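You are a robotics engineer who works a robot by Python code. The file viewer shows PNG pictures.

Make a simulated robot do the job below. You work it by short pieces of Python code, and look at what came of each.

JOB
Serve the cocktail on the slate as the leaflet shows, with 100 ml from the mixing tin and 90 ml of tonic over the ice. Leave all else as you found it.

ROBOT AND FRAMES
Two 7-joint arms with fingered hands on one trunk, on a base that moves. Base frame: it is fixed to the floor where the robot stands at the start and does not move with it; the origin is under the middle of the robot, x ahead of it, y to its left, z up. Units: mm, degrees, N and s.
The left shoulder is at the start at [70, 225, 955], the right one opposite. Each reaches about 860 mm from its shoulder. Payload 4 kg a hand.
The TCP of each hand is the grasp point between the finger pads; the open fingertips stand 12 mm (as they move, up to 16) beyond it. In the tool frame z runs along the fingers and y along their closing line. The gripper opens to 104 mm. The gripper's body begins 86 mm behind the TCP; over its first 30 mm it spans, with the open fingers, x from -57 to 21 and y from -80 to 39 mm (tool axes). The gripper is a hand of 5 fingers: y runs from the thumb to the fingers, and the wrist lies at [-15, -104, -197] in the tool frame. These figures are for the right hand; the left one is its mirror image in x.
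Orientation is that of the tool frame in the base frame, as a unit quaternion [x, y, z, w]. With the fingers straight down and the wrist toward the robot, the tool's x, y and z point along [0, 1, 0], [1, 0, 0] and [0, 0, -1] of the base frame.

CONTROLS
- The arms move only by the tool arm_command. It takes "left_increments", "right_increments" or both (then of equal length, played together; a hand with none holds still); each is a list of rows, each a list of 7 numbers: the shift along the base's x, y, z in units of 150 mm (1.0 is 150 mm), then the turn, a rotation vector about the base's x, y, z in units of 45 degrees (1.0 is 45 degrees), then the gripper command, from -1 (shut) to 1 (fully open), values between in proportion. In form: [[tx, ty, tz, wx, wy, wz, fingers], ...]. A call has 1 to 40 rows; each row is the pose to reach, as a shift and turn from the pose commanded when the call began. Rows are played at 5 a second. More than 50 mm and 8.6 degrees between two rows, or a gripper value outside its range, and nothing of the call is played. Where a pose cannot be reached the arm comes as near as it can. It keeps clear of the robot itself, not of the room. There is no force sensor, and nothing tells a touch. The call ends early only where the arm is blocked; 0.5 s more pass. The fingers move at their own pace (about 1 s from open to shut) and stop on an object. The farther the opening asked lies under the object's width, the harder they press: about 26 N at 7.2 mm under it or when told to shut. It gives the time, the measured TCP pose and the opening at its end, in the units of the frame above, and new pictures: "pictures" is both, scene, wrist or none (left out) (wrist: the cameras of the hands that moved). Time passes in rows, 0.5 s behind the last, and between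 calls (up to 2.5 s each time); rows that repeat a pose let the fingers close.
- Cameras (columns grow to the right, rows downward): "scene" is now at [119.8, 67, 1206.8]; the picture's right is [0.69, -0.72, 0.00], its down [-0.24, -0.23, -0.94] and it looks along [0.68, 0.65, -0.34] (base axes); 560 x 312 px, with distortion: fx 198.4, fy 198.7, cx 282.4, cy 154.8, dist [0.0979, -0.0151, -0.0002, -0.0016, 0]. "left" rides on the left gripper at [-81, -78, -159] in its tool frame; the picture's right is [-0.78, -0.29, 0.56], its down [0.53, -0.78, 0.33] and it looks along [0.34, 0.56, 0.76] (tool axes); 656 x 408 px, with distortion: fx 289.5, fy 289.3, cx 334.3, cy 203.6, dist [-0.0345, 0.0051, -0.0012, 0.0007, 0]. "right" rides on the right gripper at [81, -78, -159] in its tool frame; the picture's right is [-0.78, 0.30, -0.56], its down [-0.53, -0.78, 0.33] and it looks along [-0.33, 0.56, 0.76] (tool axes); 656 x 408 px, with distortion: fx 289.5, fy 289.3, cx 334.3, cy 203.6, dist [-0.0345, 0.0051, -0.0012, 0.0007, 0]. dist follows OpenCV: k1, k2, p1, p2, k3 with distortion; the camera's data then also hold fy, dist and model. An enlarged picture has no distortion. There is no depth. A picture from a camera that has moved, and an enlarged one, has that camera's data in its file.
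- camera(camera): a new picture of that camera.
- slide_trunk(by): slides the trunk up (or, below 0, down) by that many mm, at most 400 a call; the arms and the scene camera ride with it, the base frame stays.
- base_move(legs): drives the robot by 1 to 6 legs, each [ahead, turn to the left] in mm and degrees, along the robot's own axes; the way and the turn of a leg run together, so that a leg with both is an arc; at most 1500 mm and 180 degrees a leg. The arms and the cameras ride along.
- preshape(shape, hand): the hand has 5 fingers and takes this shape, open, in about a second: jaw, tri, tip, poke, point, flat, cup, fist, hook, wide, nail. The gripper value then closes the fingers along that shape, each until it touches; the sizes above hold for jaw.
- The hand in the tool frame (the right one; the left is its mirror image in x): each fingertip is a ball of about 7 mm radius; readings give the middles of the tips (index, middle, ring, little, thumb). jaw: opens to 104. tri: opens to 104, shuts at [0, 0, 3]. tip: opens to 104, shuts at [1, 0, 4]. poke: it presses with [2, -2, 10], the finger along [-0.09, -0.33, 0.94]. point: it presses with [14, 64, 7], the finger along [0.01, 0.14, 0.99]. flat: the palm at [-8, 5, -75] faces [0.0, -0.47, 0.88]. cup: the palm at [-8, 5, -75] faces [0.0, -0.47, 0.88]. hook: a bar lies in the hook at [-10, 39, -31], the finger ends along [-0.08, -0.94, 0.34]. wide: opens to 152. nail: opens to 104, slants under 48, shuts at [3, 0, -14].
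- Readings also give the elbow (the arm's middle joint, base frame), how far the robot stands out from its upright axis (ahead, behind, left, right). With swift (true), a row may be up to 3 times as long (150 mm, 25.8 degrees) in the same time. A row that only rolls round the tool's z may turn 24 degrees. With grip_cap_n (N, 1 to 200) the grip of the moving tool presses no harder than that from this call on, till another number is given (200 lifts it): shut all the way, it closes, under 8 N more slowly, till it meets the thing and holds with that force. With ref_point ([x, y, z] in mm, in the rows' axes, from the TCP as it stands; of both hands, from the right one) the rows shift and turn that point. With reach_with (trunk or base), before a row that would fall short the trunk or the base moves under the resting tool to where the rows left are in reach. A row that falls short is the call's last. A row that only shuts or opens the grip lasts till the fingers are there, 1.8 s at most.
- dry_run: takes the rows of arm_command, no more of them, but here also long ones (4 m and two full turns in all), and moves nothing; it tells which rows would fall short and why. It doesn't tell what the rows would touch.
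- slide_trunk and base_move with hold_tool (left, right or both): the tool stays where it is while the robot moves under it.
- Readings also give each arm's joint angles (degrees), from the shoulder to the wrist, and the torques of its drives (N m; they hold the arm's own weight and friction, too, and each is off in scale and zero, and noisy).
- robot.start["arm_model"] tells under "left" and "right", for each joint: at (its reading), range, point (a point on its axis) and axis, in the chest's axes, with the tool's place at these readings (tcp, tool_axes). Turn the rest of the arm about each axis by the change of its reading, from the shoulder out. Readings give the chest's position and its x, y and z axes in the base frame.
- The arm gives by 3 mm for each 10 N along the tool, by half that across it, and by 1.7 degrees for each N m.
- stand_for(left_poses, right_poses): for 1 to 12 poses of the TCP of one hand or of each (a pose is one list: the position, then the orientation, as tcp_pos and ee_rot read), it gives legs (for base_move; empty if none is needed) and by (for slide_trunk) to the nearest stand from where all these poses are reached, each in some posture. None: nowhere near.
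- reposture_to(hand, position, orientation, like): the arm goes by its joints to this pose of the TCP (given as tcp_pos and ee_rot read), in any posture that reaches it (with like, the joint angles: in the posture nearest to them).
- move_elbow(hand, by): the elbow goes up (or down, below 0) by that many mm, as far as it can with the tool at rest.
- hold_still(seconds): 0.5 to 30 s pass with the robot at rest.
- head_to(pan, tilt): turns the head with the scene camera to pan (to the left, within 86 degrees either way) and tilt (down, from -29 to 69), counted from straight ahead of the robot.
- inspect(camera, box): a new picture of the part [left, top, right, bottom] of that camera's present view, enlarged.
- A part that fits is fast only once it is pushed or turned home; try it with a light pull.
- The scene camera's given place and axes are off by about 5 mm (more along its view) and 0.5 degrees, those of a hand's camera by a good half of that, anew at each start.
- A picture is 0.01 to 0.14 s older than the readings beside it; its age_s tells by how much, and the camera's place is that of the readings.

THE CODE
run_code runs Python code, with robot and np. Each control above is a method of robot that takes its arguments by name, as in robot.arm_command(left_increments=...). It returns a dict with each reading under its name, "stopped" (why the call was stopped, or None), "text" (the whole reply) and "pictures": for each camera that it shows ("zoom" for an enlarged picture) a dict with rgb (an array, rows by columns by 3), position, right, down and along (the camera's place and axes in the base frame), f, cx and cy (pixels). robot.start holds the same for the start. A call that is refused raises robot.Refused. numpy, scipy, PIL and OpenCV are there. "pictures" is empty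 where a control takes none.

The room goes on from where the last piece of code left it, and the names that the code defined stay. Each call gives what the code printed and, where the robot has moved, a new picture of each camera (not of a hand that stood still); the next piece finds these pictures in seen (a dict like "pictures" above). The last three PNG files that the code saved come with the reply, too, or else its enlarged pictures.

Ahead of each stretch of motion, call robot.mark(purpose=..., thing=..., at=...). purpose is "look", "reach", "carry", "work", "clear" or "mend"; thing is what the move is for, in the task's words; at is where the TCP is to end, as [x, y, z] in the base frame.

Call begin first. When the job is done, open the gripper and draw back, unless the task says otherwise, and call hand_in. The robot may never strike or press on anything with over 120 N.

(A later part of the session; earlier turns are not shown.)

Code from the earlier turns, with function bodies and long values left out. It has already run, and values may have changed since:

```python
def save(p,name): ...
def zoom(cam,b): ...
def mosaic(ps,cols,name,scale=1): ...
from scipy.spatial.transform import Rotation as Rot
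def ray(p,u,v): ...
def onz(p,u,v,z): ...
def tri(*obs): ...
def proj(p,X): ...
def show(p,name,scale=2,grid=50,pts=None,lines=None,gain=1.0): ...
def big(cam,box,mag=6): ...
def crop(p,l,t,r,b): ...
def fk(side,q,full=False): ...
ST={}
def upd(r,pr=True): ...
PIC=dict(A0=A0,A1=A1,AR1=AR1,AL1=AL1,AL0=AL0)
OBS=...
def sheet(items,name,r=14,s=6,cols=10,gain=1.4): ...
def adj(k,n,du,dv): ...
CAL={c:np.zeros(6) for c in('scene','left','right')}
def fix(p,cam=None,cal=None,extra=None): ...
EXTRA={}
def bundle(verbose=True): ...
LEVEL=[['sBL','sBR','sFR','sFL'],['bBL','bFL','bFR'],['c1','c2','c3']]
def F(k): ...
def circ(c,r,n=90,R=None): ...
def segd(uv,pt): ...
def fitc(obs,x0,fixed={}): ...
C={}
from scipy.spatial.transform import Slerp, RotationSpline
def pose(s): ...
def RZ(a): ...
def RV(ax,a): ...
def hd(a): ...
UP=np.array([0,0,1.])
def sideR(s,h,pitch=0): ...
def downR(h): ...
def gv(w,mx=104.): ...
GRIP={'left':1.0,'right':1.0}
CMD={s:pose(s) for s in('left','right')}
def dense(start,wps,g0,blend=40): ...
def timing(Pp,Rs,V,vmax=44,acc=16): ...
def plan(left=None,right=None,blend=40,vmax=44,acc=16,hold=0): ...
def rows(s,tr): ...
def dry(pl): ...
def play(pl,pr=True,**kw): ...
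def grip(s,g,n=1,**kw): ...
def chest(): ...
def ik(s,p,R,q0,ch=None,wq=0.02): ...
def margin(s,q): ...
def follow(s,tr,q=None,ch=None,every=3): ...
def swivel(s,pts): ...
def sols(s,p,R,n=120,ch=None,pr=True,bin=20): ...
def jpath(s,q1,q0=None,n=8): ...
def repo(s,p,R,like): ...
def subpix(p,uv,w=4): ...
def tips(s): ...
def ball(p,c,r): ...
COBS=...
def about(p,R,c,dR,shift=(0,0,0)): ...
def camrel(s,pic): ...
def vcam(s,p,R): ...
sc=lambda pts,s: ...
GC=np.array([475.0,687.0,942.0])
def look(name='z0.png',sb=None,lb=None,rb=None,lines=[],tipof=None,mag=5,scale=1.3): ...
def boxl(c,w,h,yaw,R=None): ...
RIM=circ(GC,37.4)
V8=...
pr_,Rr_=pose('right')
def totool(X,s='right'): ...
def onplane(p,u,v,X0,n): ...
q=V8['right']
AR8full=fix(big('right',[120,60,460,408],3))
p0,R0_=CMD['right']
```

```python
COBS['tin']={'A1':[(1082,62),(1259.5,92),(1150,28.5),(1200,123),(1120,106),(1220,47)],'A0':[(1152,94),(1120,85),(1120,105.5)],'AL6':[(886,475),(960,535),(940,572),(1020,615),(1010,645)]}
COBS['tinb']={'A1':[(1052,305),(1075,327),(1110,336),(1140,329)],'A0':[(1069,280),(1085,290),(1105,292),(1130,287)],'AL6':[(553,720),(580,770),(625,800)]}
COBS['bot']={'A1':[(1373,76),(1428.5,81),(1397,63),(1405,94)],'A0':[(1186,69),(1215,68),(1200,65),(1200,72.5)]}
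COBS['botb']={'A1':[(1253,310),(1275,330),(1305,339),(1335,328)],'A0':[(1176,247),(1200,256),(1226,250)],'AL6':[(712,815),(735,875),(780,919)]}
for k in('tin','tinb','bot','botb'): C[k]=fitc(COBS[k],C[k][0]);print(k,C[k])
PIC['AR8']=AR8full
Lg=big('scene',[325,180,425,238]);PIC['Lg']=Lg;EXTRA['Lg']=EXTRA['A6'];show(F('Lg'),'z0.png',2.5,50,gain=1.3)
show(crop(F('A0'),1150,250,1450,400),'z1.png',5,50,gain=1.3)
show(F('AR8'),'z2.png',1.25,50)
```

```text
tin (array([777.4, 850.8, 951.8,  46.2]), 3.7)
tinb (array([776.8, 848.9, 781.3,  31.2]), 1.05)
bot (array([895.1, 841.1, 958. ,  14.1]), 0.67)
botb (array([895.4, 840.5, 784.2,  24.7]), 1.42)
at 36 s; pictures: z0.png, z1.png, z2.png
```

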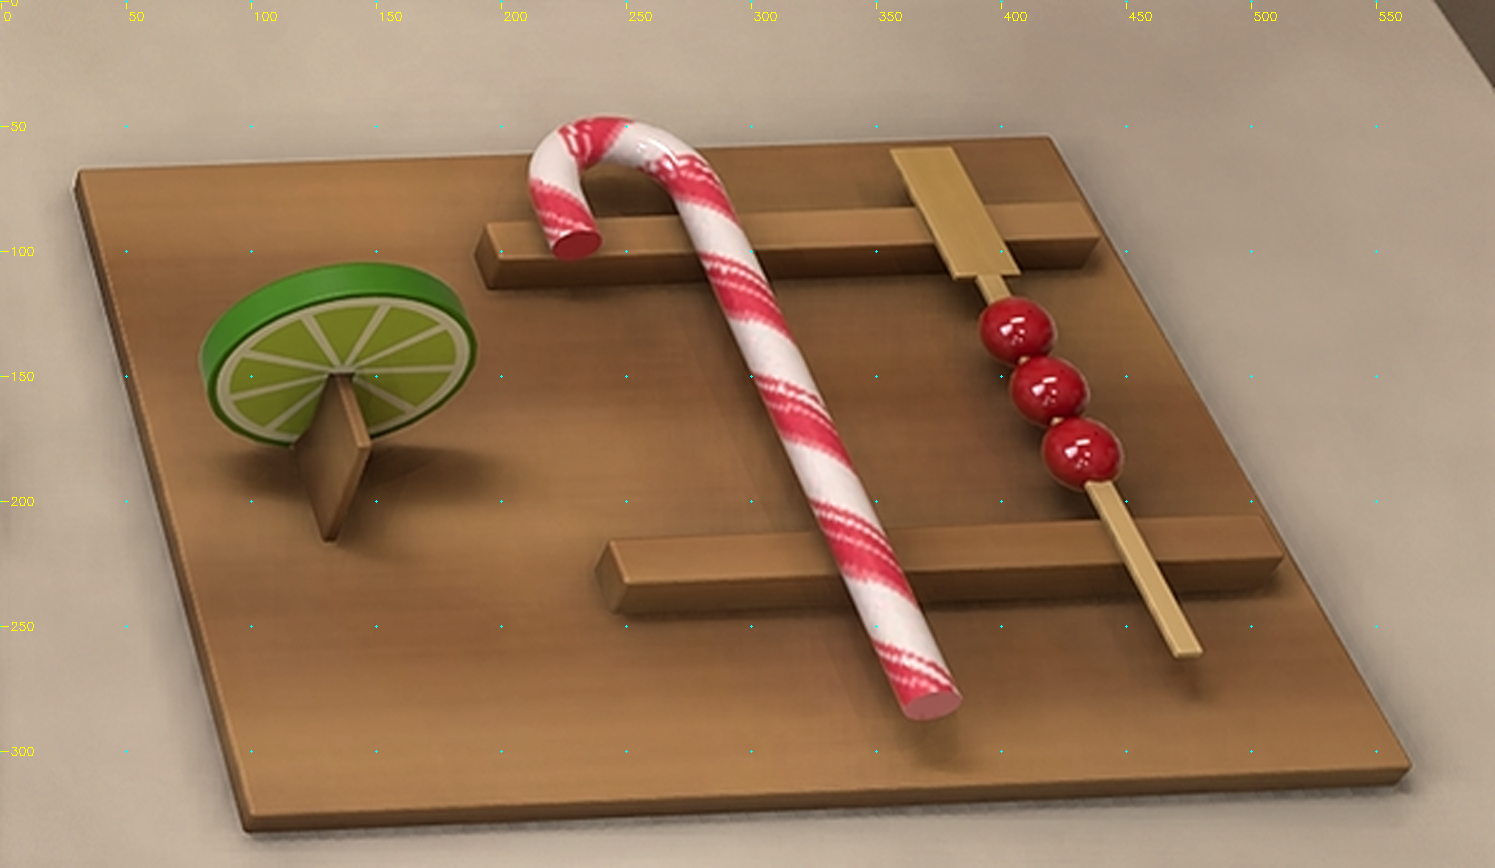

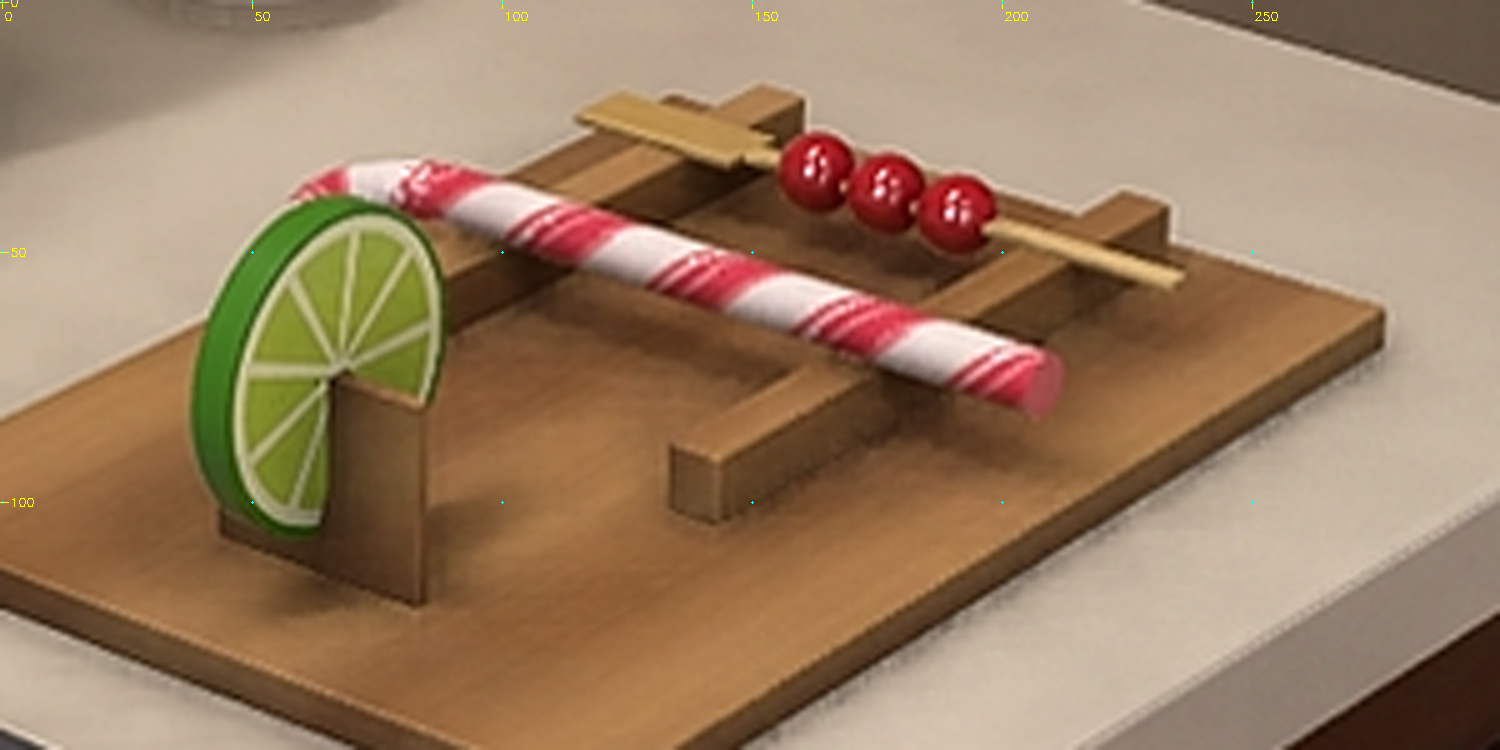

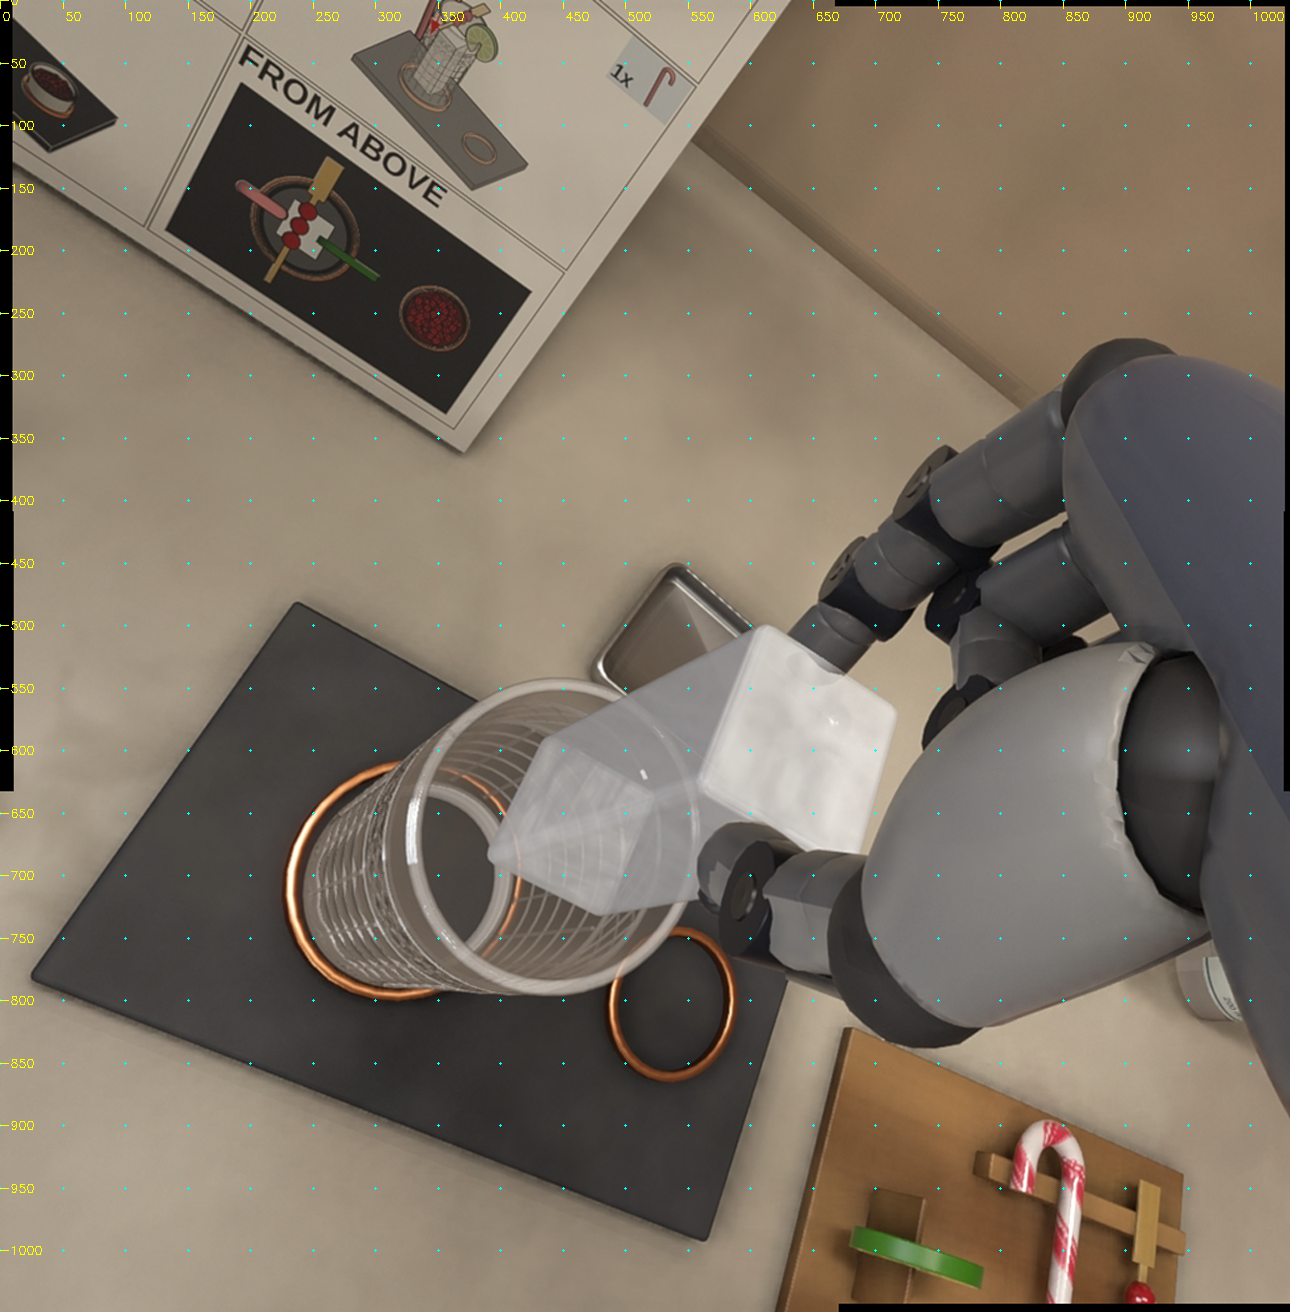

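```python
OBS['AR8']={n:sc([uv],1.25)[0] for n,uv in dict(lTL=(240,82),lTR=(531,292),lBR=(446,413),lBL=(165,229),oBR=(464,452),sBL=(296,601),sFR=(708,1239),bBL=(851,1028),bBR=(1184,1174)).items()}
OBS['Lg']={n:sc([uv],2.5)[0] for n,uv in dict(bBL=(79,171),bBR=(1049,136),bFR=(1411,765),bFL=(250,817),c1=(1018,330),c2=(1049,391),c3=(1082,454),tip=(1188,654)).items()}
LEVEL[1].append('bBR')
P=bundle(False);print(CAL,EXTRA['AR8'],EXTRA['Lg'])
EXTRA['AL6c']=EXTRA['AL6']=EXTRA['AL6b']
a0=crop(F('A0'),1150,250,1450,400);lg=F('Lg');r8=F('AR8')
def T(*o): 
    X,e=tri(*[(p,*sc([uv],s)[0]) for p,uv,s in o]);return X,e
for n,o in dict(limeC=[(lg,(342,371),2.5),(a0,(337,372),5)],plateTF=[(lg,(364,445),2.5),(a0,(425,409),5)],plateBF=[(lg,(329,541),2.5),(a0,(423,604),5)],caneEnd=[(lg,(932,704),2.5),(a0,(1046,385),5)],caneShort=[(lg,(577,245),2.5),(r8,(1022,1189),1.25)],railF=[(lg,(626,583),2.5),(a0,(720,460),5)],railB=[(lg,(487,223),2.5),(r8,(993,1152),1.25)],padBL=[(lg,(890,150),2.5),(a0,(574,116),5),(r8,(1140,1181),1.25)],padBR=[(lg,(951,148),2.5),(a0,(623,90),5),(r8,(1160,1186),1.25)],padFL=[(lg,(954,276),2.5),(a0,(730,161),5),(r8,(1134,1262),1.25)]).items(): print(n,T(*o))
print({k:P[k] for k in('c1','c2','c3','tip','bBL','bFL','bFR','bBR')})
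zc=805.5
for n,uv in dict(top=(608,132),short1=(553,185),sh1=(700,195),sh2=(790,390),sh3=(880,590)).items(): print(n,onz(lg,*sc([uv],2.5)[0],zc))
for n,uv in dict(top=(1050,1132),short1=(1025,1170),sh1=(1072,1180),sh2=(1060,1295),w0=(1054,1250),w1=(1077,1250)).items(): print(n,onz(r8,*sc([uv],1.25)[0],zc))
for n,uv in dict(l0=(850,1246),l1=(856,1225),r0=(979,1290),r1=(984,1268)).items(): print(n,onz(r8,*sc([uv],1.25)[0],828))
```

```text
{'scene': array([-1. ,  3.5, -1.5,  0.5, -0.1, -0.1]), 'left': array([ 1.7,  3. ,  1.3, -0. ,  0.1, -0. ]), 'right': array([ 1.2, -0.6,  3.5, -0.1,  0.1,  0.1])} [ 0.  -0.2  0.4  0.   0.   0. ] [-0.  -0.1  0.   0.   0.  -0. ]
limeC (array([713.1, 644. , 822.6]), [0.1, 0.1])
plateTF (array([714.4, 627.6, 821.5]), [0.5, 0.5])
plateBF (array([714.1, 627. , 789.5]), [0.1, 0.1])
caneEnd (array([812.8, 586.5, 805.7]), [0.2, 0.2])
caneShort (array([775.2, 689.8, 805.2]), [0.4, 0.4])
railF (array([765.7, 613. , 800.3]), [0.2, 0.2])
railB (array([759.8, 698.9, 799.8]), [0.2, 0.2])
padBL (array([850.3, 718.9, 802.6]), [0.4, 0.3, 0.3])
padBR (array([864.7, 720.9, 802.2]), [0.4, 0.5, 0.4])
padFL (array([852.6, 685.4, 803.1]), [0.3, 0.3, 0.2])
{'c1': array([861.4, 673. , 801.8]), 'c2': array([862.4, 658.5, 801.8]), 'c3': array([863.4, 644.1, 801.8]), 'tip': array([866.3, 600.6, 802.5]), 'bBL': array([677.4, 718.9, 788.1]), 'bFL': array([688.2, 570. , 788.2]), 'bFR': array([907.5, 587.3, 788. ]), 'bBR': array([896.5, 736.2, 788.2])}
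top [789.3 719.8 805.5]
short1 [773.7 704.9 805.5]
sh1 [804.3 703.2 805.5]
sh2 [808.1 654.5 805.5]
sh3 [811.2 610.1 805.5]
top [785.3 717.1 805.5]
short1 [775.  697.5 805.5]
sh1 [803.7 703.4 805.5]
sh2 [808.3 659.4 805.5]
w0 [800.3 674.1 805.5]
w1 [813.9 678.4 805.5]
l0 [677.8 640.3 828. ]
l1 [677.9 647.3 828. ]
r0 [742.6 645.7 828. ]
r1 [742.8 653.2 828. ]
at 36 s; pictures: none, as the robot has not moved
```

```python
TIN=np.array([776.3,848.2,781.0])
RT=sideR('right',107,8);TG=TIN+[0,0,113]+2*hd(107)
zT=RT.apply([0,0,1])
p0,R0_=CMD['right'];GRIP['right']=gv(16)
PRE=TG-110*zT+[0,0,8]
pl=plan(right=[(p0+[0,0,65],None,gv(16),0.8),((620,700,1020),Slerp([0,1],Rot.concatenate([R0_,RT]))(0.35),1),(PRE,RT,1)],blend=40)
dry(pl);q=follow('right',pl['right'],every=2)
o=sols('right',TG,RT)
```

```text
{'right': 18} right hand would fall short: row 11, 12, 13, 14, 15, 16, 17, 18 (row 11: joint 5 at its end (1 is at the shoulder); short by 6.0 mm and 2.0 degrees; another posture of the arm reaches the last pose; with reach_with the robot looks for a place from which the rows are in reach)
right fingertips at the last pose, as now bent (base frame): [[814.0, 752.0, 918.0], [817.0, 698.0, 915.0], [817.0, 688.0, 900.0], [818.0, 679.0, 890.0], [796.0, 745.0, 917.0]]
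0 [476.3 688.6 945.6] [ 104.7   11.2  -99.3  100.3 -114.2   80.9  -87.6] e 0.0 el [ 802.1  558.3 1184.9] wr [ 495.5  584.9 1142.9]
2 [ 493.5  690.  1000.4] [ 109.2   15.5  -95.5  103.1 -111.3   83.1  -86.9] e 0.0 el [ 826.6  547.3 1209.5] wr [ 518.   578.1 1192.5]
4 [ 552.7  694.7 1010.6] [ 109.    28.7  -96.1  116.9 -121.2   82.1  -72.2] e 0.0 el [ 899.1  527.1 1200.3] wr [ 590.3  554.8 1181.1]
6 [ 611.   699.7 1017. ] [ 107.    41.   -97.   127.3 -132.8   81.8  -59.2] e 0.0 el [ 961.   496.8 1179.1] wr [ 653.2  533.5 1160.6]
8 [ 656.1  708.8 1000.2] [ 100.6   49.8  -99.6  133.5 -149.6   81.9  -44.8] e 0.0 el [ 999.3  471.7 1143.6] wr [ 693.9  520.  1113.9]
10 [697.8 719.1 977.4] [ 124.2   42.9 -139.5  135.4 -163.8   76.3   -4.1] e 0.0 el [ 975.4  461.9 1233.2] wr [ 722.6  512.7 1060.1]
11 [718.7 724.2 966. ] [ 126.    37.8 -145.4  134.5 -163.    79.8    8.9] e 12.6 el [ 953.5  471.6 1248.8] wr [ 722.   514.8 1046.2]
12 [739.5 729.3 954.5] [ 122.5   36.9 -145.4  133.  -163.    85.3   16.7] e 22.8 el [ 948.8  482.4 1236.3] wr [ 720.2  518.  1029.1]
13 [760.4 734.4 943.1] [ 118.6   35.7 -145.4  130.8 -163.    90.7   25.1] e 30.9 el [ 942.8  494.  1221.6] wr [ 718.1  522.9 1009.2]
14 [779.9 739.2 932.5] [ 114.7   34.7 -145.4  128.2 -163.    95.1   33.2] e 36.3 el [ 937.5  504.1 1206.1] wr [716.9 529.3 988.9]
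15 [794.3 742.7 924.6] [ 111.9   34.1 -145.4  125.8 -163.    97.8   39.2] e 39.0 el [ 934.3  510.4 1193.8] wr [717.1 535.2 973.3]
16 [803.5 745.  919.5] [ 110.1   33.8 -145.4  124.2 -163.    99.3   42.9] e 40.1 el [ 932.7  513.9 1185.9] wr [717.8 539.4 963.1]
17 [807.6 745.9 917.3] [ 109.3   33.6 -145.4  123.4 -163.    99.9   44.6] e 40.5 el [ 932.1  515.3 1182.4] wr [718.2 541.3 958.7]
(0, -1) [ 15.1  -9.6   4.9 100.6 -38.7 -34.2 109.8] m 13 sw -12 el [710.6 341.6 795.5]
(0, 0) [ 15.    1.   -4.6 100.6 -41.1 -41.4 123.9] m 24 sw 2 el [768.1 344.4 791.3]
(0, 1) [ 18.5  16.9 -19.8 100.6 -39.9 -52.7 141.8] m 30 sw 24 el [852.7 360.9 809.5]
(0, 2) [ 21.8  23.9 -27.7 100.6 -38.  -57.8 149.4] m 23 sw 34 el [888.  373.1 827.6]
(0, 3) [ 31.9  35.6 -46.  100.6 -32.6 -66.9 163.7] m 8 sw 54 el [942.7 403.  877.4]
(0, 4) [  63.7   45.5  -90.7  100.5  -18.6  -79.  -170.4] m 2 sw 89 el [981.5 466.3 995.7]
(0, 5) [  80.3   42.9 -113.2  100.5  -10.6  -82.2 -157.8] m 14 sw 105 el [ 970.7  495.  1054.2]
(0, 6) [  85.6   40.9 -120.7  100.5   -7.6  -83.  -153.1] m 19 sw 111 el [ 962.3  504.6 1074.6]
(1, -1) [ 15.   -9.1   4.4 100.6 141.1  34.5 -69.4] m 14 sw -11 el [713.3 341.6 795.1]
(1, 0) [ 14.9  -1.3  -2.6 100.5 139.1  39.9 -58.9] m 22 sw -1 el [755.7 343.3 791.2]
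(1, 1) [ 19.   18.1 -21.2 100.6 140.3  53.7 -36.9] m 24 sw 26 el [859.2 362.8 812.2]
(1, 2) [ 21.3  23.  -26.7 100.5 141.7  57.2 -31.5] m 22 sw 33 el [883.8 371.5 825. ]
(1, 3) [ 42.2  41.5 -61.4 100.5 152.2  72.2  -6.5] m 12 sw 68 el [967.2 426.5 919.6]
(1, 4) [ 52.1  44.5 -75.2 100.5 156.5  75.8   1.3] m 8 sw 78 el [978.2 445.9 956. ]
(1, 5) [ 67.4  45.3 -95.7 100.5 163.1  79.8  12.3] m 1 sw 93 el [ 980.7  472.7 1008.4]
at 36 s; pictures: scene
```

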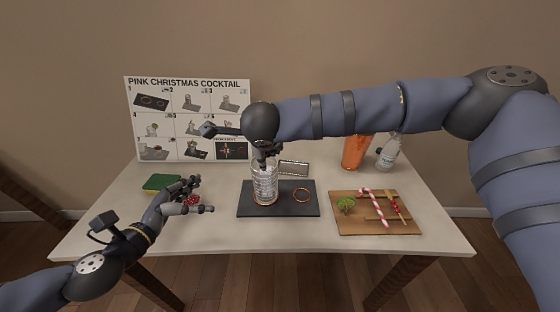

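```python
pA=np.array([500,687,1030.]);qA,_,_=ik('right',pA,R0_,ST['right_joint angles']);print(qA)
PB=PRE+[0,0,70]
o=sols('right',PB,RT,n=150)
for k in [(0,1),(0,2),(0,3)]:
    if k in o: print(k);jpath('right',o[k][0],qA)
def pourpose(Rg,off,lipoff,pd0,pd,th,lip):
    """Rg grasp rotation; off = TCP - container base (upright, at pick-up); pd0 pour heading at pick-up; lipoff=(r,h)"""
    D=RV(np.cross(UP,hd(pd)),th)*RZ(pd-pd0);l=lipoff[0]*hd(pd0)+UP*lipoff[1]
    return np.array(lip)+D.apply(off-l),D*Rg
q=o[(0,1)][0]
for th in(0,30,60,75,90):
    p,R=pourpose(RT,TG-TIN,(45.5,172),160,195,th,GC+[12+(60 if th<20 else 0),3,22]);q,e,pts=ik('right',p,R,q);print(th,p,q,round(e,1),pts[3],pts[5])
```

```text
[ 112.2   15.5  -93.4  100.3 -105.4   85.1  -94.6]
(0, -1) [  9.  -10.3   7.2 130.3 -21.7 -53.3  88.7] m 13 sw -12 el [708.2 308.  786.8]
(0, 0) [  8.4  -5.    4.3 130.3 -23.3 -55.5  95.1] m 14 sw -6 el [737.6 306.6 782.4]
(0, 1) [ 11.   26.4 -13.7 130.3 -25.9 -69.9 129.2] m 14 sw 30 el [907.  320.  816.3]
(0, 2) [ 13.1  32.6 -18.2 130.3 -25.3 -72.8 135.7] m 14 sw 37 el [937. 327. 835.]
(0, 3) [ 26.6  51.3 -38.9 130.3 -21.1 -81.7 156.8] m 14 sw 61 el [1013.2  357.9  918.4]
(0, 4) [ 39.6  58.3 -55.1 130.3 -18.  -85.4 167.1] m 5 sw 73 el [1035.3  376.1  967.9]
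(0, 5) [ 102.5   57.4 -127.6  130.3   -4.8  -92.3 -159.5] m 12 sw 110 el [1030.7  436.9 1134.1]
(0, 6) [ 109.1   54.1 -135.9  130.3   -2.5  -92.7 -154.2] m 11 sw 115 el [1019.9  445.7 1158.4]
(0, 7) [ -56.8  140.    24.6  130.3    5.4  -92.2 -136.3] m 7 sw 135 el [ 965.8  471.8 1230.8]
(1, -1) [ 10.  -16.5  10.7 130.3 160.4  51.1 -99. ] m 4 sw -19 el [674.9 311.  795.5]
(1, 0) [  8.2   4.9  -1.1 130.3 154.8  59.9 -73.5] m 9 sw 5 el [792.9 306.8 782.2]
(1, 1) [  9.   16.2  -7.4 130.3 153.8  65.1 -61.4] m 10 sw 18 el [854.4 311.6 794.2]
(1, 2) [ 11.4  27.8 -14.7 130.3 154.2  70.6 -49.2] m 10 sw 32 el [914.1 321.5 820.2]
(1, 3) [ 22.3  47.4 -33.1 130.3 157.6  79.9 -27.9] m 6 sw 56 el [999.4 350.1 897.1]
(1, 4) [ 36.9  57.2 -51.8 130.3 161.4  84.8 -14.7] m 3 sw 71 el [1032.1  372.8  958.7]
(0, 1)
0.0 tcp [ 500.  687. 1030.] z [-0.0, -0.0, -1.0] wr [ 519.2  583.3 1227.2] el [ 826.9  541.2 1226. ]
0.12 tcp [ 389.4  606.1 1026.6] z [-0.63, -0.35, -0.69] wr [ 526.7  577.5 1200.7] el [ 834.1  558.4 1160.5]
0.25 tcp [ 335.9  554.8 1097.9] z [-0.91, -0.41, 0.01] wr [ 543.7  575.2 1177.9] el [ 842.3  561.2 1093.4]
0.38 tcp [ 347.9  564.2 1184.7] z [-0.81, -0.03, 0.59] wr [ 569.2  575.8 1154.7] el [ 851.3  549.7 1027.5]
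0.5 tcp [ 409.6  620.7 1234.2] z [-0.54, 0.51, 0.67] wr [ 601.7  577.1 1128.3] el [861.3 524.4 966.1]
0.62 tcp [ 498.6  689.9 1228.4] z [-0.37, 0.86, 0.36] wr [ 639.6  575.5 1097.9] el [872.  486.6 911.9]
0.75 tcp [ 599.1  743.9 1175.4] z [-0.36, 0.93, 0.03] wr [ 681.   567.9 1064.4] el [883.3 438.3 867.6]
0.88 tcp [ 704.1  766.4 1090.4] z [-0.39, 0.91, -0.11] wr [ 723.6  551.8 1030.5] el [895.  381.8 835.2]
1.0 tcp [807.6 745.9 987.3] z [-0.29, 0.95, -0.14] wr [765.5 526.6 999.8] el [907.  320.  816.3]
(0, 2)
0.0 tcp [ 500.  687. 1030.] z [-0.0, -0.0, -1.0] wr [ 519.2  583.3 1227.2] el [ 826.9  541.2 1226. ]
0.12 tcp [ 394.   611.8 1025.7] z [-0.64, -0.34, -0.69] wr [ 531.2  580.9 1199.7] el [ 838.5  557.2 1161.6]
0.25 tcp [ 343.3  566.8 1093.4] z [-0.93, -0.37, 0.02] wr [ 551.2  580.7 1174.6] el [ 850.9  559.1 1095.9]
0.38 tcp [ 356.1  579.8 1173.8] z [-0.82, 0.03, 0.57] wr [ 578.3  581.8 1148.9] el [ 864.   547.1 1032.2]
0.5 tcp [ 416.6  634.8 1217.4] z [-0.56, 0.56, 0.62] wr [ 611.2  582.  1120.7] el [877.8 521.8 973.3]
0.62 tcp [ 502.9  699.  1209.6] z [-0.38, 0.87, 0.3] wr [ 648.2  578.4 1089.8] el [892.2 484.9 922. ]
0.75 tcp [ 600.6  747.6 1159.9] z [-0.38, 0.92, -0.01] wr [ 687.5  568.6 1057.7] el [907.  438.3 880.8]
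0.88 tcp [ 704.   766.9 1081.8] z [-0.41, 0.9, -0.13] wr [ 727.2  551.4 1026.7] el [922.  384.7 851.4]
1.0 tcp [807.6 745.9 987.3] z [-0.29, 0.95, -0.14] wr [765.5 526.6 999.8] el [937. 327. 835.]
(0, 3)
0.0 tcp [ 500.  687. 1030.] z [-0.0, -0.0, -1.0] wr [ 519.2  583.3 1227.2] el [ 826.9  541.2 1226. ]
0.12 tcp [ 410.6  629.5 1022.7] z [-0.66, -0.3, -0.69] wr [ 544.6  590.4 1197.4] el [ 851.6  552.5 1169.3]
0.25 tcp [ 369.   601.9 1077. ] z [-0.97, -0.25, -0.01] wr [ 573.6  595.3 1167. ] el [ 876.3  551.4 1112.8]
0.38 tcp [ 383.3  622.  1137.8] z [-0.86, 0.19, 0.47] wr [ 605.5  596.9 1135.6] el [ 900.8  538.4 1059.4]
0.5 tcp [ 438.3  670.3 1165.6] z [-0.59, 0.68, 0.44] wr [ 639.1  593.7 1103.7] el [ 925.1  514.7 1012. ]
0.62 tcp [ 514.7  719.8 1154.7] z [-0.43, 0.9, 0.1] wr [ 673.2  585.  1072.6] el [948.7 482.2 972.7]
0.75 tcp [ 603.1  755.2 1116. ] z [-0.44, 0.88, -0.16] wr [ 706.5  570.4 1044. ] el [971.4 443.3 943.5]
0.88 tcp [ 701.9  767.9 1058. ] z [-0.46, 0.87, -0.19] wr [ 737.6  550.6 1019.3] el [993.  400.9 925.3]
1.0 tcp [807.6 745.9 987.3] z [-0.29, 0.95, -0.14] wr [765.5 526.6 999.8] el [1013.2  357.9  918.4]
0 [589.4 703.  905. ] [  6.8  23.2 -33.5 124.9 -23.4 -44.5 128.5] 0.0 [885.1 296.4 801.2] [680.7 499.2 917.5]
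30 [552.1 709.1 935.1] [ 21.4  22.1 -45.8 125.8 -27.5 -61.3 105.7] 0.0 [874.  369.4 820.2] [632.8 502.5 963.6]
60 [557.3 710.5 972.9] [ 34.8  24.5 -53.5 128.8 -25.3 -73.6  81.1] 0.0 [883.4 428.2 859.5] [ 621.1  499.3 1009.8]
75 [552.7 709.3 991.5] [ 41.7  23.6 -58.1 129.1 -24.8 -79.1  68.7] 0.0 [877.2 456.5 881.1] [ 607.   495.5 1029. ]
90 [ 543.6  706.8 1008.3] [ 48.3  21.8 -62.9 128.6 -24.7 -84.   56.4] 0.0 [865.5 482.5 903.5] [ 588.6  490.6 1043.7]
at 36 s; pictures: none, as the robot has not moved
```

```python
HANDPTS=np.array([[0,-68,10],[6,74,10],[-58,74,-10],[-58,-40,-129],[24,-68,-100],[24,40,-100],[100,-90,-170],[100,-70,-140],[-55,-104,-197],[25,-104,-197],[-15,-140,-180]])
def jstats(s,q0,q1):
    c,M=chest();Ps=[];low=1e9
    for t in np.linspace(0,1,25):
        P_,R_=fk(s,q0+t*(q1-q0));Ps.append(c+M@P_);H=HANDPTS*([1,1,1] if s=='right' else[-1,1,1]);low=min(low,(c+(P_+H@R_.T)@M.T)[:,2].min())
    Ps=np.array(Ps);a,b=Ps[0],Ps[-1];d=b-a;t=np.clip((Ps-a)@d/(d@d),0,1);dev=np.linalg.norm(Ps-a-t[:,None]*d,axis=1).max()
    return round(dev),round(min(a[2],b[2])-Ps[:,2].min()),round(low),round(np.linalg.norm(np.diff(Ps,axis=0),axis=1).sum())
ends={k:o[k][0] for k in[(0,1),(0,2),(0,3),(1,1),(1,2),(1,3)]}
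for nm,(pS,RS) in dict(a=((500,687,1030),R0_),b=((560,720,1040),RV([1,0,0],30)*R0_),c=((520,760,1060),RV([1,0,0],40)*RZ(30)*R0_),d=((470,700,1060),RV([0,1,0],35)*R0_),e=((480,740,1080),RV([0.5,1,0],50)*R0_),f=((620,700,1030),Slerp([0,1],Rot.concatenate([R0_,RT]))(0.35))).items():
    qS,e,_=ik('right',np.array(pS,float),RS,qA);print(nm,qS,e)
    print('   ',{k:jstats('right',qS,q) for k,q in ends.items()})
```

```text
a [ 112.2   15.5  -93.4  100.3 -105.4   85.1  -94.6] 0.00037346030508312005
    {(0, 1): (249, 0, 931, 962), (0, 2): (230, 0, 931, 914), (0, 3): (173, 0, 931, 774), (1, 1): (401, 0, 931, 1266), (1, 2): (383, 0, 931, 1216), (1, 3): (357, 0, 931, 1142)}
b [ 114.9   25.2 -105.   120.8 -139.7   85.   -77.8] 3.3248736272552947e-05
    {(0, 1): (302, 0, 931, 1045), (0, 2): (283, 0, 931, 994), (0, 3): (226, 0, 923, 839), (1, 1): (448, 57, 883, 1414), (1, 2): (430, 61, 875, 1367), (1, 3): (404, 69, 863, 1301)}
c [ 112.6   26.9 -104.8  114.3 -150.3   63.2 -106. ] 0.0002930139655675021
    {(0, 1): (284, 0, 931, 1003), (0, 2): (266, 0, 931, 956), (0, 3): (212, 0, 931, 816), (1, 1): (442, 39, 900, 1396), (1, 2): (422, 45, 890, 1345), (1, 3): (394, 56, 872, 1271)}
d [ 101.6   29.   -84.5  108.1 -113.8   62.   -80.7] 0.018349974021782827
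    {(0, 1): (192, 0, 931, 786), (0, 2): (175, 0, 931, 747), (0, 3): (132, 0, 931, 639), (1, 1): (375, 0, 931, 1172), (1, 2): (357, 0, 931, 1126), (1, 3): (332, 0, 931, 1060)}
e [  96.8   32.8  -87.8  115.4 -150.1   57.4  -60.3] 0.002968373137015467
    {(0, 1): (190, 0, 931, 780), (0, 2): (173, 0, 931, 741), (0, 3): (129, 0, 931, 632), (1, 1): (384, 0, 927, 1241), (1, 2): (368, 0, 914, 1201), (1, 3): (347, 11, 893, 1151)}
f [ 108.8   42.9  -97.   128.2 -132.1   81.5  -58.3] 0.00020268837713764262
    {(0, 1): (275, 0, 931, 907), (0, 2): (257, 0, 931, 858), (0, 3): (201, 0, 931, 715), (1, 1): (422, 35, 893, 1334), (1, 2): (405, 41, 889, 1293), (1, 3): (382, 51, 877, 1235)}
at 36 s; pictures: none, as the robot has not moved
```

```python
robot.mark(purpose='clear',thing='ice',at=[475,700,1055])
p0,R0_=CMD['right'];GRIP['right']=gv(15)
pl=plan(right=[(p0+[0,0,45],None,gv(15),0.8),((475,700,1055),RV([0,1,0],35)*R0_,1)],blend=25)
dry(pl);play(pl,grip_cap_n=200)
qe,_,_=ik('right',PB,RT,(ends[(0,2)]+ends[(0,3)])/2);print(qe,jstats('right',np.array(ST['right_joint angles']),qe))
robot.mark(purpose='reach',thing='mixing tin',at=TG.tolist())
r=repo('right',PB,RT,qe)
```

```text
{'right': 9} every row is in reach
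right fingertips at the last pose, as now bent (base frame): [[471.0, 708.0, 1052.0], [509.0, 696.0, 1088.0], [527.0, 693.0, 1085.0], [540.0, 692.0, 1085.0], [473.0, 688.0, 1052.0]]
right t 37.9 tcp [ 474.7  698.6 1055.4] err [-0.3 -1.4  0.4] rot err [0.  0.2 0.1] w 91.4 q [100.7, 29.9, -84.3, 108.8, -114.3, 61.8, -80.9] el [904.7, 535.2, 1161.7]
[ 18.6  42.9 -27.6 130.3 -23.5 -77.7 146.9] (153, 0, 931, 682)
right t 43.4 None tcp [806.8 746.1 986.1] err [-0.8  0.2 -1.2] rot err [-0.  -0.2 -0.1] q [47.8, 60.6, -64.5, 130.2, -16.2, -86.9, 171.6] el [1041.9, 383.8, 992.4]
at 44 s; pictures: scene, right
```

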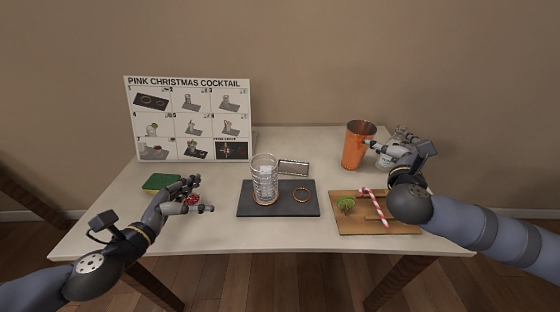

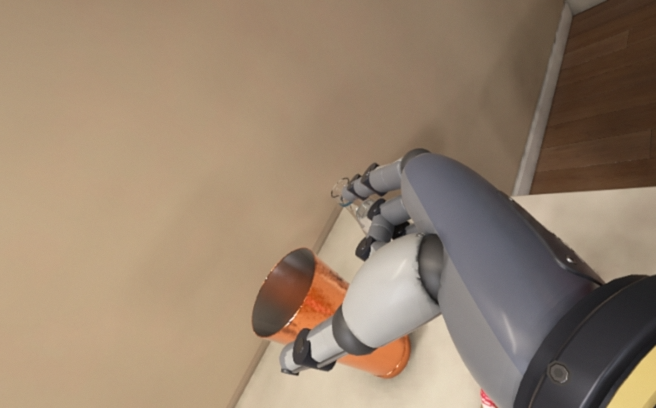

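```python
upd(robot.preshape(shape='jaw',hand='right'),False);GRIP['right']=1.0
EX={'left':EXTRA['AL6b'],'scene':EXTRA['A6']}
Ls=[circ(C[k][0][:3],C[k][0][3]) for k in('tin','tinb','bot','botb')]
V11=look(rb=[240,235,425,390],lb=[365,225,560,380],sb=[240,150,295,210],lines=Ls+[RIM],mag=6)
```

```text
scene shown x 2.0
left shown x 0.75
right shown x 0.75
at 50 s; pictures: scene, right, z0.png, z1.png, z2.png
```

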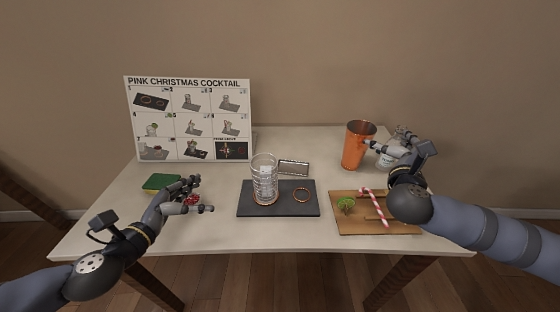

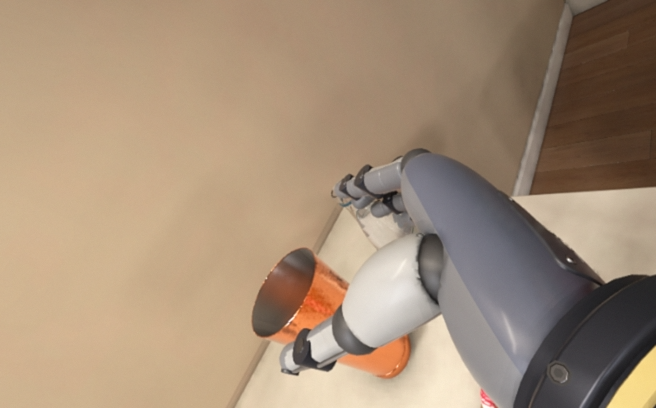

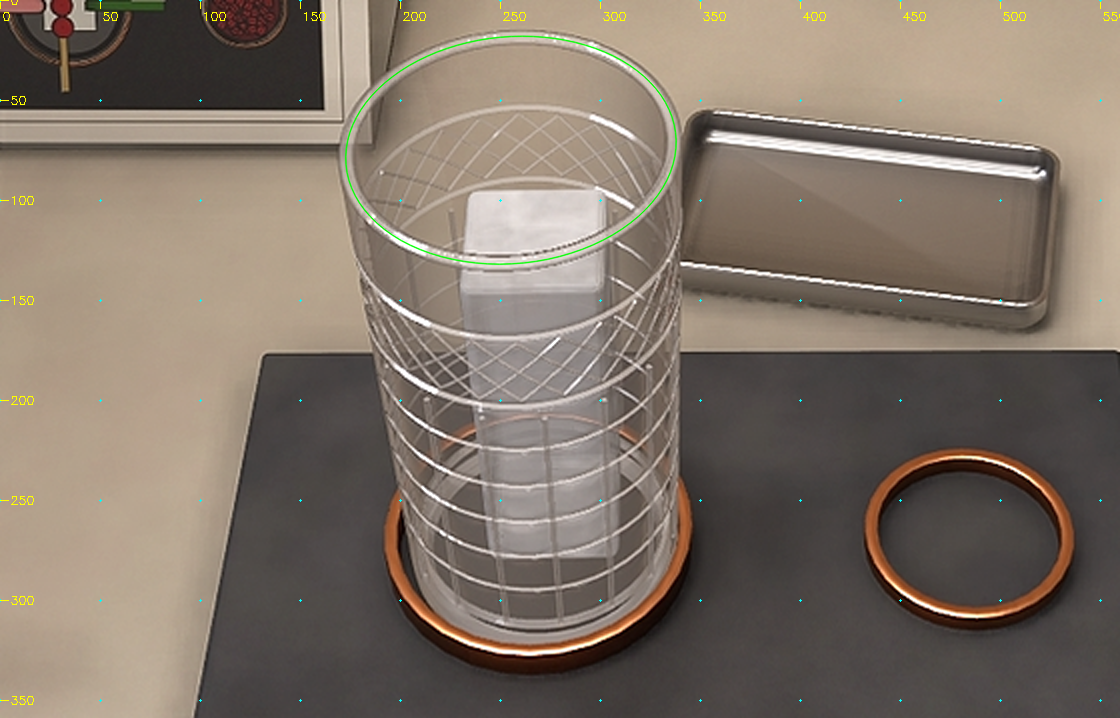

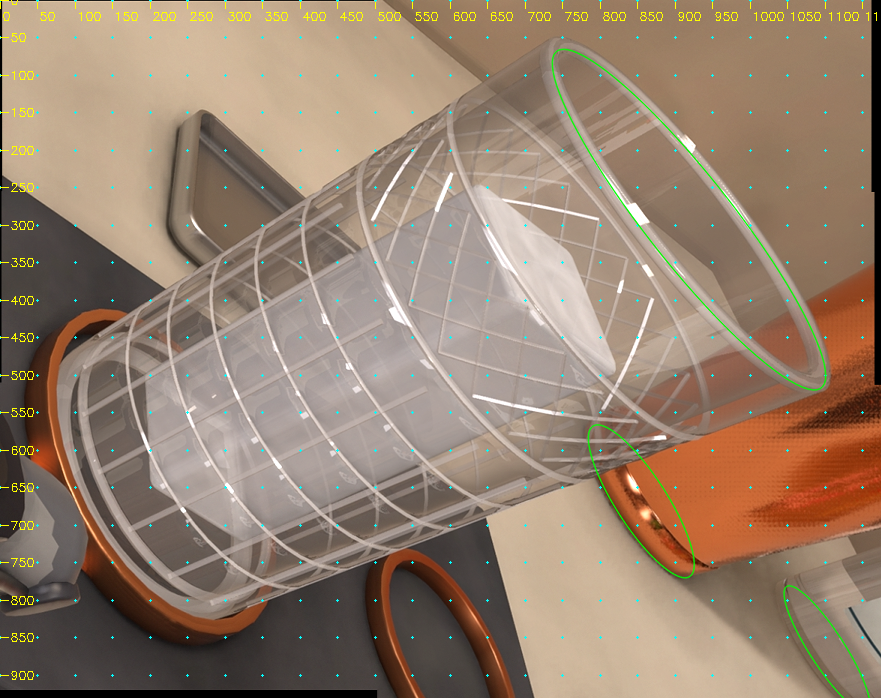

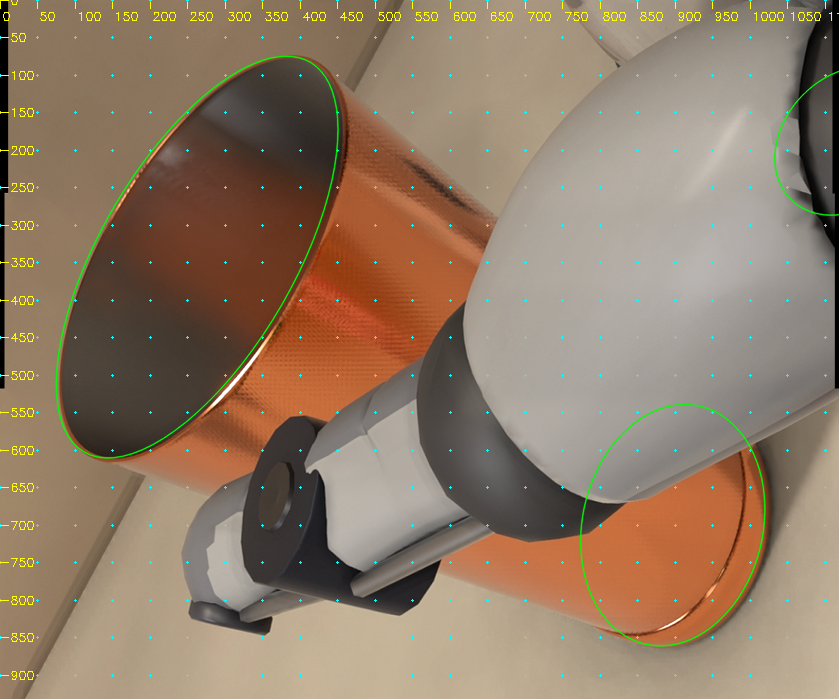

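```python
s_,l_,r_=V11['scene'],V11['left'],V11['right']
for n,a,b in [('BL',(469,191),(481,184)),('BR',(605,190),(565,255)),('FR',(604,290),(615,372)),('FL',(461,291),(527,302)),('bFL',(491,560),(150,484)),('bFR',(620,556),(222,540))]: print(n,T((s_,a,2),(l_,b,0.75)))
PIC['R11']=r_
COBS['tin']['R11']=sc([(58,390),(103,461),(230,395),(346,130),(290,56),(150,162),(95,255),(305,285)],0.75)
COBS['tin']['AL6']=[(886,475),(1010,645)]
COBS['tinb']['R11']=sc([(660,648),(730,615),(770,520)],0.75)
for k in('tin','tinb'): C[k]=fitc(COBS[k],C[k][0]);print(k,C[k])
TIN=np.array([*C['tin'][0][:2],781.0]);TG=TIN+[0,0,113]+2*hd(107)
pl=plan(right=[(TG-85*zT+[0,0,8],RT,1),(TG,RT,1,0.6)],blend=35);dry(pl)
```

```text
BL (array([460.9, 704.2, 909.8]), [0.3, 0.3])
BR (array([493.6, 707.4, 908. ]), [0.3, 0.3])
FR (array([495.5, 675.3, 908. ]), [0.9, 0.9])
FL (array([462.9, 671.3, 910.4]), [0.6, 0.6])
bFL (array([462.6, 673.4, 805.4]), [0.5, 0.5])
bFR (array([495.8, 679.6, 798.4]), [0.6, 0.6])
tin (array([777.7, 849.9, 950.5,  46.8]), 2.3)
tinb (array([776.8, 847.5, 781.6,  31.3]), 1.65)
{'right': 8} every row is in reach
right fingertips at the last pose, as now bent (base frame): [[830.0, 872.0, 900.0], [833.0, 871.0, 883.0], [836.0, 866.0, 866.0], [838.0, 844.0, 854.0], [719.0, 835.0, 894.0]]
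at 52 s; pictures: scene
```

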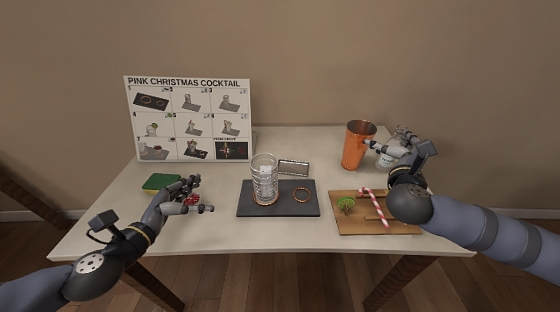

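```python
TIN=np.array([777.0,848.5,781.0]);TG=TIN+[0,0,113]+2*hd(107)
pl=plan(right=[(TG-85*zT+[0,0,8],RT,1),(TG,RT,1,0.6)],blend=35);play(pl)
grip('right',gv(60),grip_cap_n=24)
Ls=[circ(TIN+[0,0,171],46),circ(TIN,31.3)]
V12=look(rb=[200,140,480,400],sb=[325,105,420,185],lines=Ls,mag=3)
```

```text
right t 56.3 tcp [776.3 850.  895.3] err [-0.1 -0.4  1.3] rot err [-0.  -0.3  0. ] w 97.0 q [32.3, 36.1, -46.7, 100.6, -32.4, -67.1, 164.1] el [942.3, 402.1, 880.3]
right t 57.3 tcp [776.  850.3 895.1] err [-0.4 -0.1  1.1] rot err [-0.  -0.3  0. ] w 79.4 q [32.4, 36.1, -46.7, 100.5, -32.4, -67.1, 164.1] el [941.1, 403.0, 879.5]
tips [[6.3, 47.8, 4.6], [-10.6, 47.1, 3.6], [-29.1, 46.0, -0.8], [-41.4, 43.7, -12.8], [0.0, -45.0, 3.3]]
scene shown x 1.75
right shown x 1.0
at 57 s; pictures: scene, right, z0.png, z2.png
```

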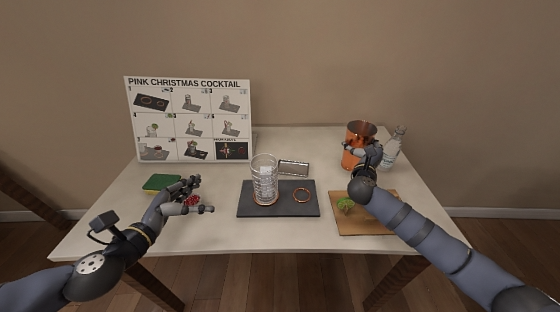

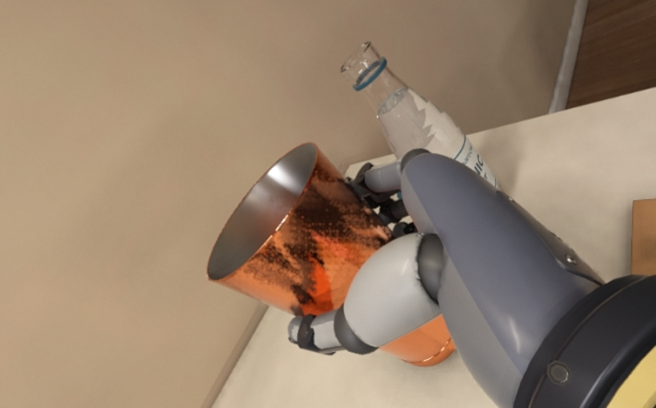

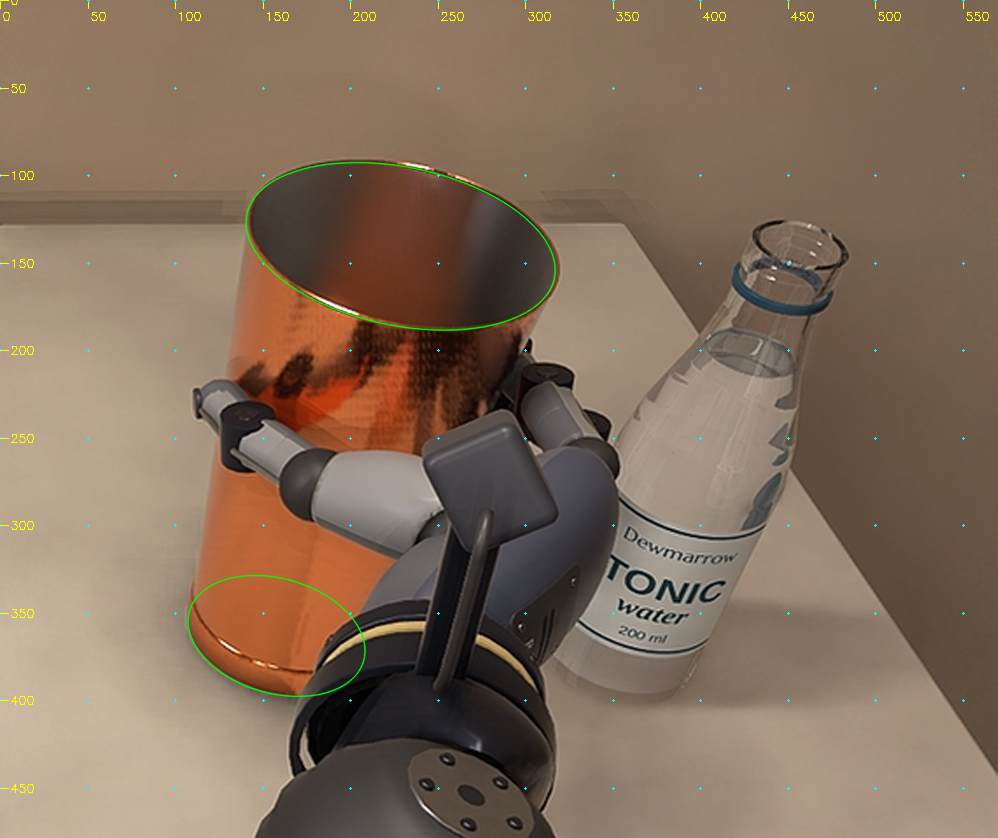

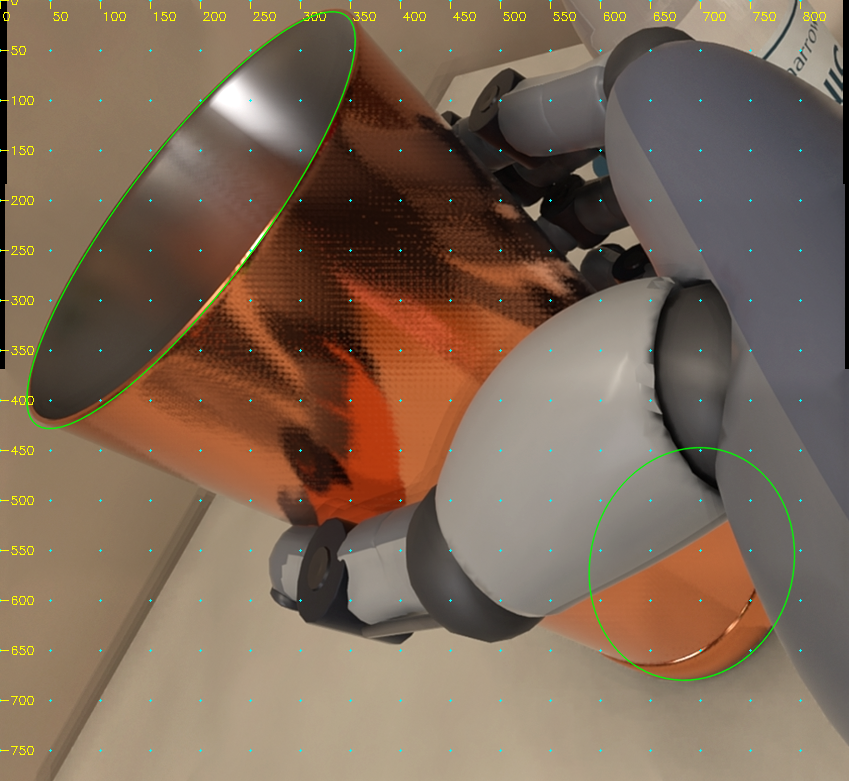

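```python
RB12=fix(big('right',[325,30,510,200],6));PIC['RB12']=RB12
show(RB12,'z1.png',1,50)
pT,RTm=pose('right');offT=CMD['right'][0]-(TIN+[0.5,0.3,0])
PD0,PD=160,192
def lipT(th):
    d=np.interp(th,[0,20,42,60,70,80,95],[70,45,25,16,14,14,14]);h=np.interp(th,[0,20,42,60,70,80,95],[60,45,32,24,19,16,14])
    return np.array([GC[0],GC[1],943.5])-d*hd(PD)+h*UP
def tinpose(th): return pourpose(RT,offT,(46,171),PD0,PD,th,lipT(th))
robot.mark(purpose='carry',thing='mixing tin',at=tinpose(45)[0].tolist())
p0,R0_=CMD['right']
pl=plan(right=[(p0+[-5,-5,60],None,None,0.6),(*tinpose(5),None,0.7),(*tinpose(20),None,0.6),(*tinpose(33),None,0.5),(*tinpose(45),None,0.45)],blend=30,acc=8)
dry(pl)
def tinmodel(p,R,hs=(0,171)):
    D=R*RT.inv();b=p-D.apply(offT);return b,D
def clear_glass(pts):
    r=np.linalg.norm(pts[:,:2]-GC[:2],axis=1)-39.5;z=pts[:,2]-943.5
    return np.where((r>0)&(z>0),np.hypot(r,z),np.maximum(r,z)).min()
for p,R,g in pl['right']:
    b,D=tinmodel(p,R);pts=np.vstack([circ(b+D.apply([0,0,h]),31.3+h/171*14.7,36,D.as_matrix()) for h in range(0,172,9)])
    print(p,'low',round(pts[:,2].min()),'gap',round(clear_glass(pts),1),end=' | ')
```

```text
{'right': 22} every row is in reach
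right fingertips at the last pose, as now bent (base frame): [[582.0, 745.0, 993.0], [595.0, 745.0, 982.0], [610.0, 742.0, 973.0], [626.0, 732.0, 969.0], [548.0, 679.0, 938.0]]
[775.9 849.9 900.7] low 788 gap 257.3 | [774.7 848.7 915.1] low 802 gap 256.8 | [771.4 845.8 936.7] low 824 gap 254.5 | [754.9 833.5 952.3] low 839 gap 235.6 | [730.4 815.9 952.2] low 839 gap 205.8 | [705.9 798.3 951.1] low 837 gap 176.2 | [681.4 780.7 950.1] low 836 gap 146.5 | [656.9 763.1 949. ] low 835 gap 117.2 | [632.4 745.5 947.9] low 833 gap 88.1 | [607.9 727.9 946.8] low 832 gap 59.5 | [587.6 713.7 946.5] low 831 gap 36.0 | [582.5 711.  947.3] low 831 gap 29.5 | [580.6 710.6 948.4] low 832 gap 26.8 | [578.9 710.3 949.9] low 834 gap 24.0 | [577.5 710.  951.7] low 836 gap 21.8 | [576.2 709.7 953.8] low 840 gap 20.1 | [574.7 709.4 956. ] low 845 gap 18.4 | [573.2 709.  958.2] low 849 gap 17.0 | [571.5 708.7 960.5] low 854 gap 15.7 | [570.1 708.4 962.5] low 859 gap 14.7 | [569.1 708.2 963.9] low 862 gap 14.1 | [568.6 708.1 964.6] low 864 gap 13.8 |
at 57 s; pictures: scene, z1.png
```

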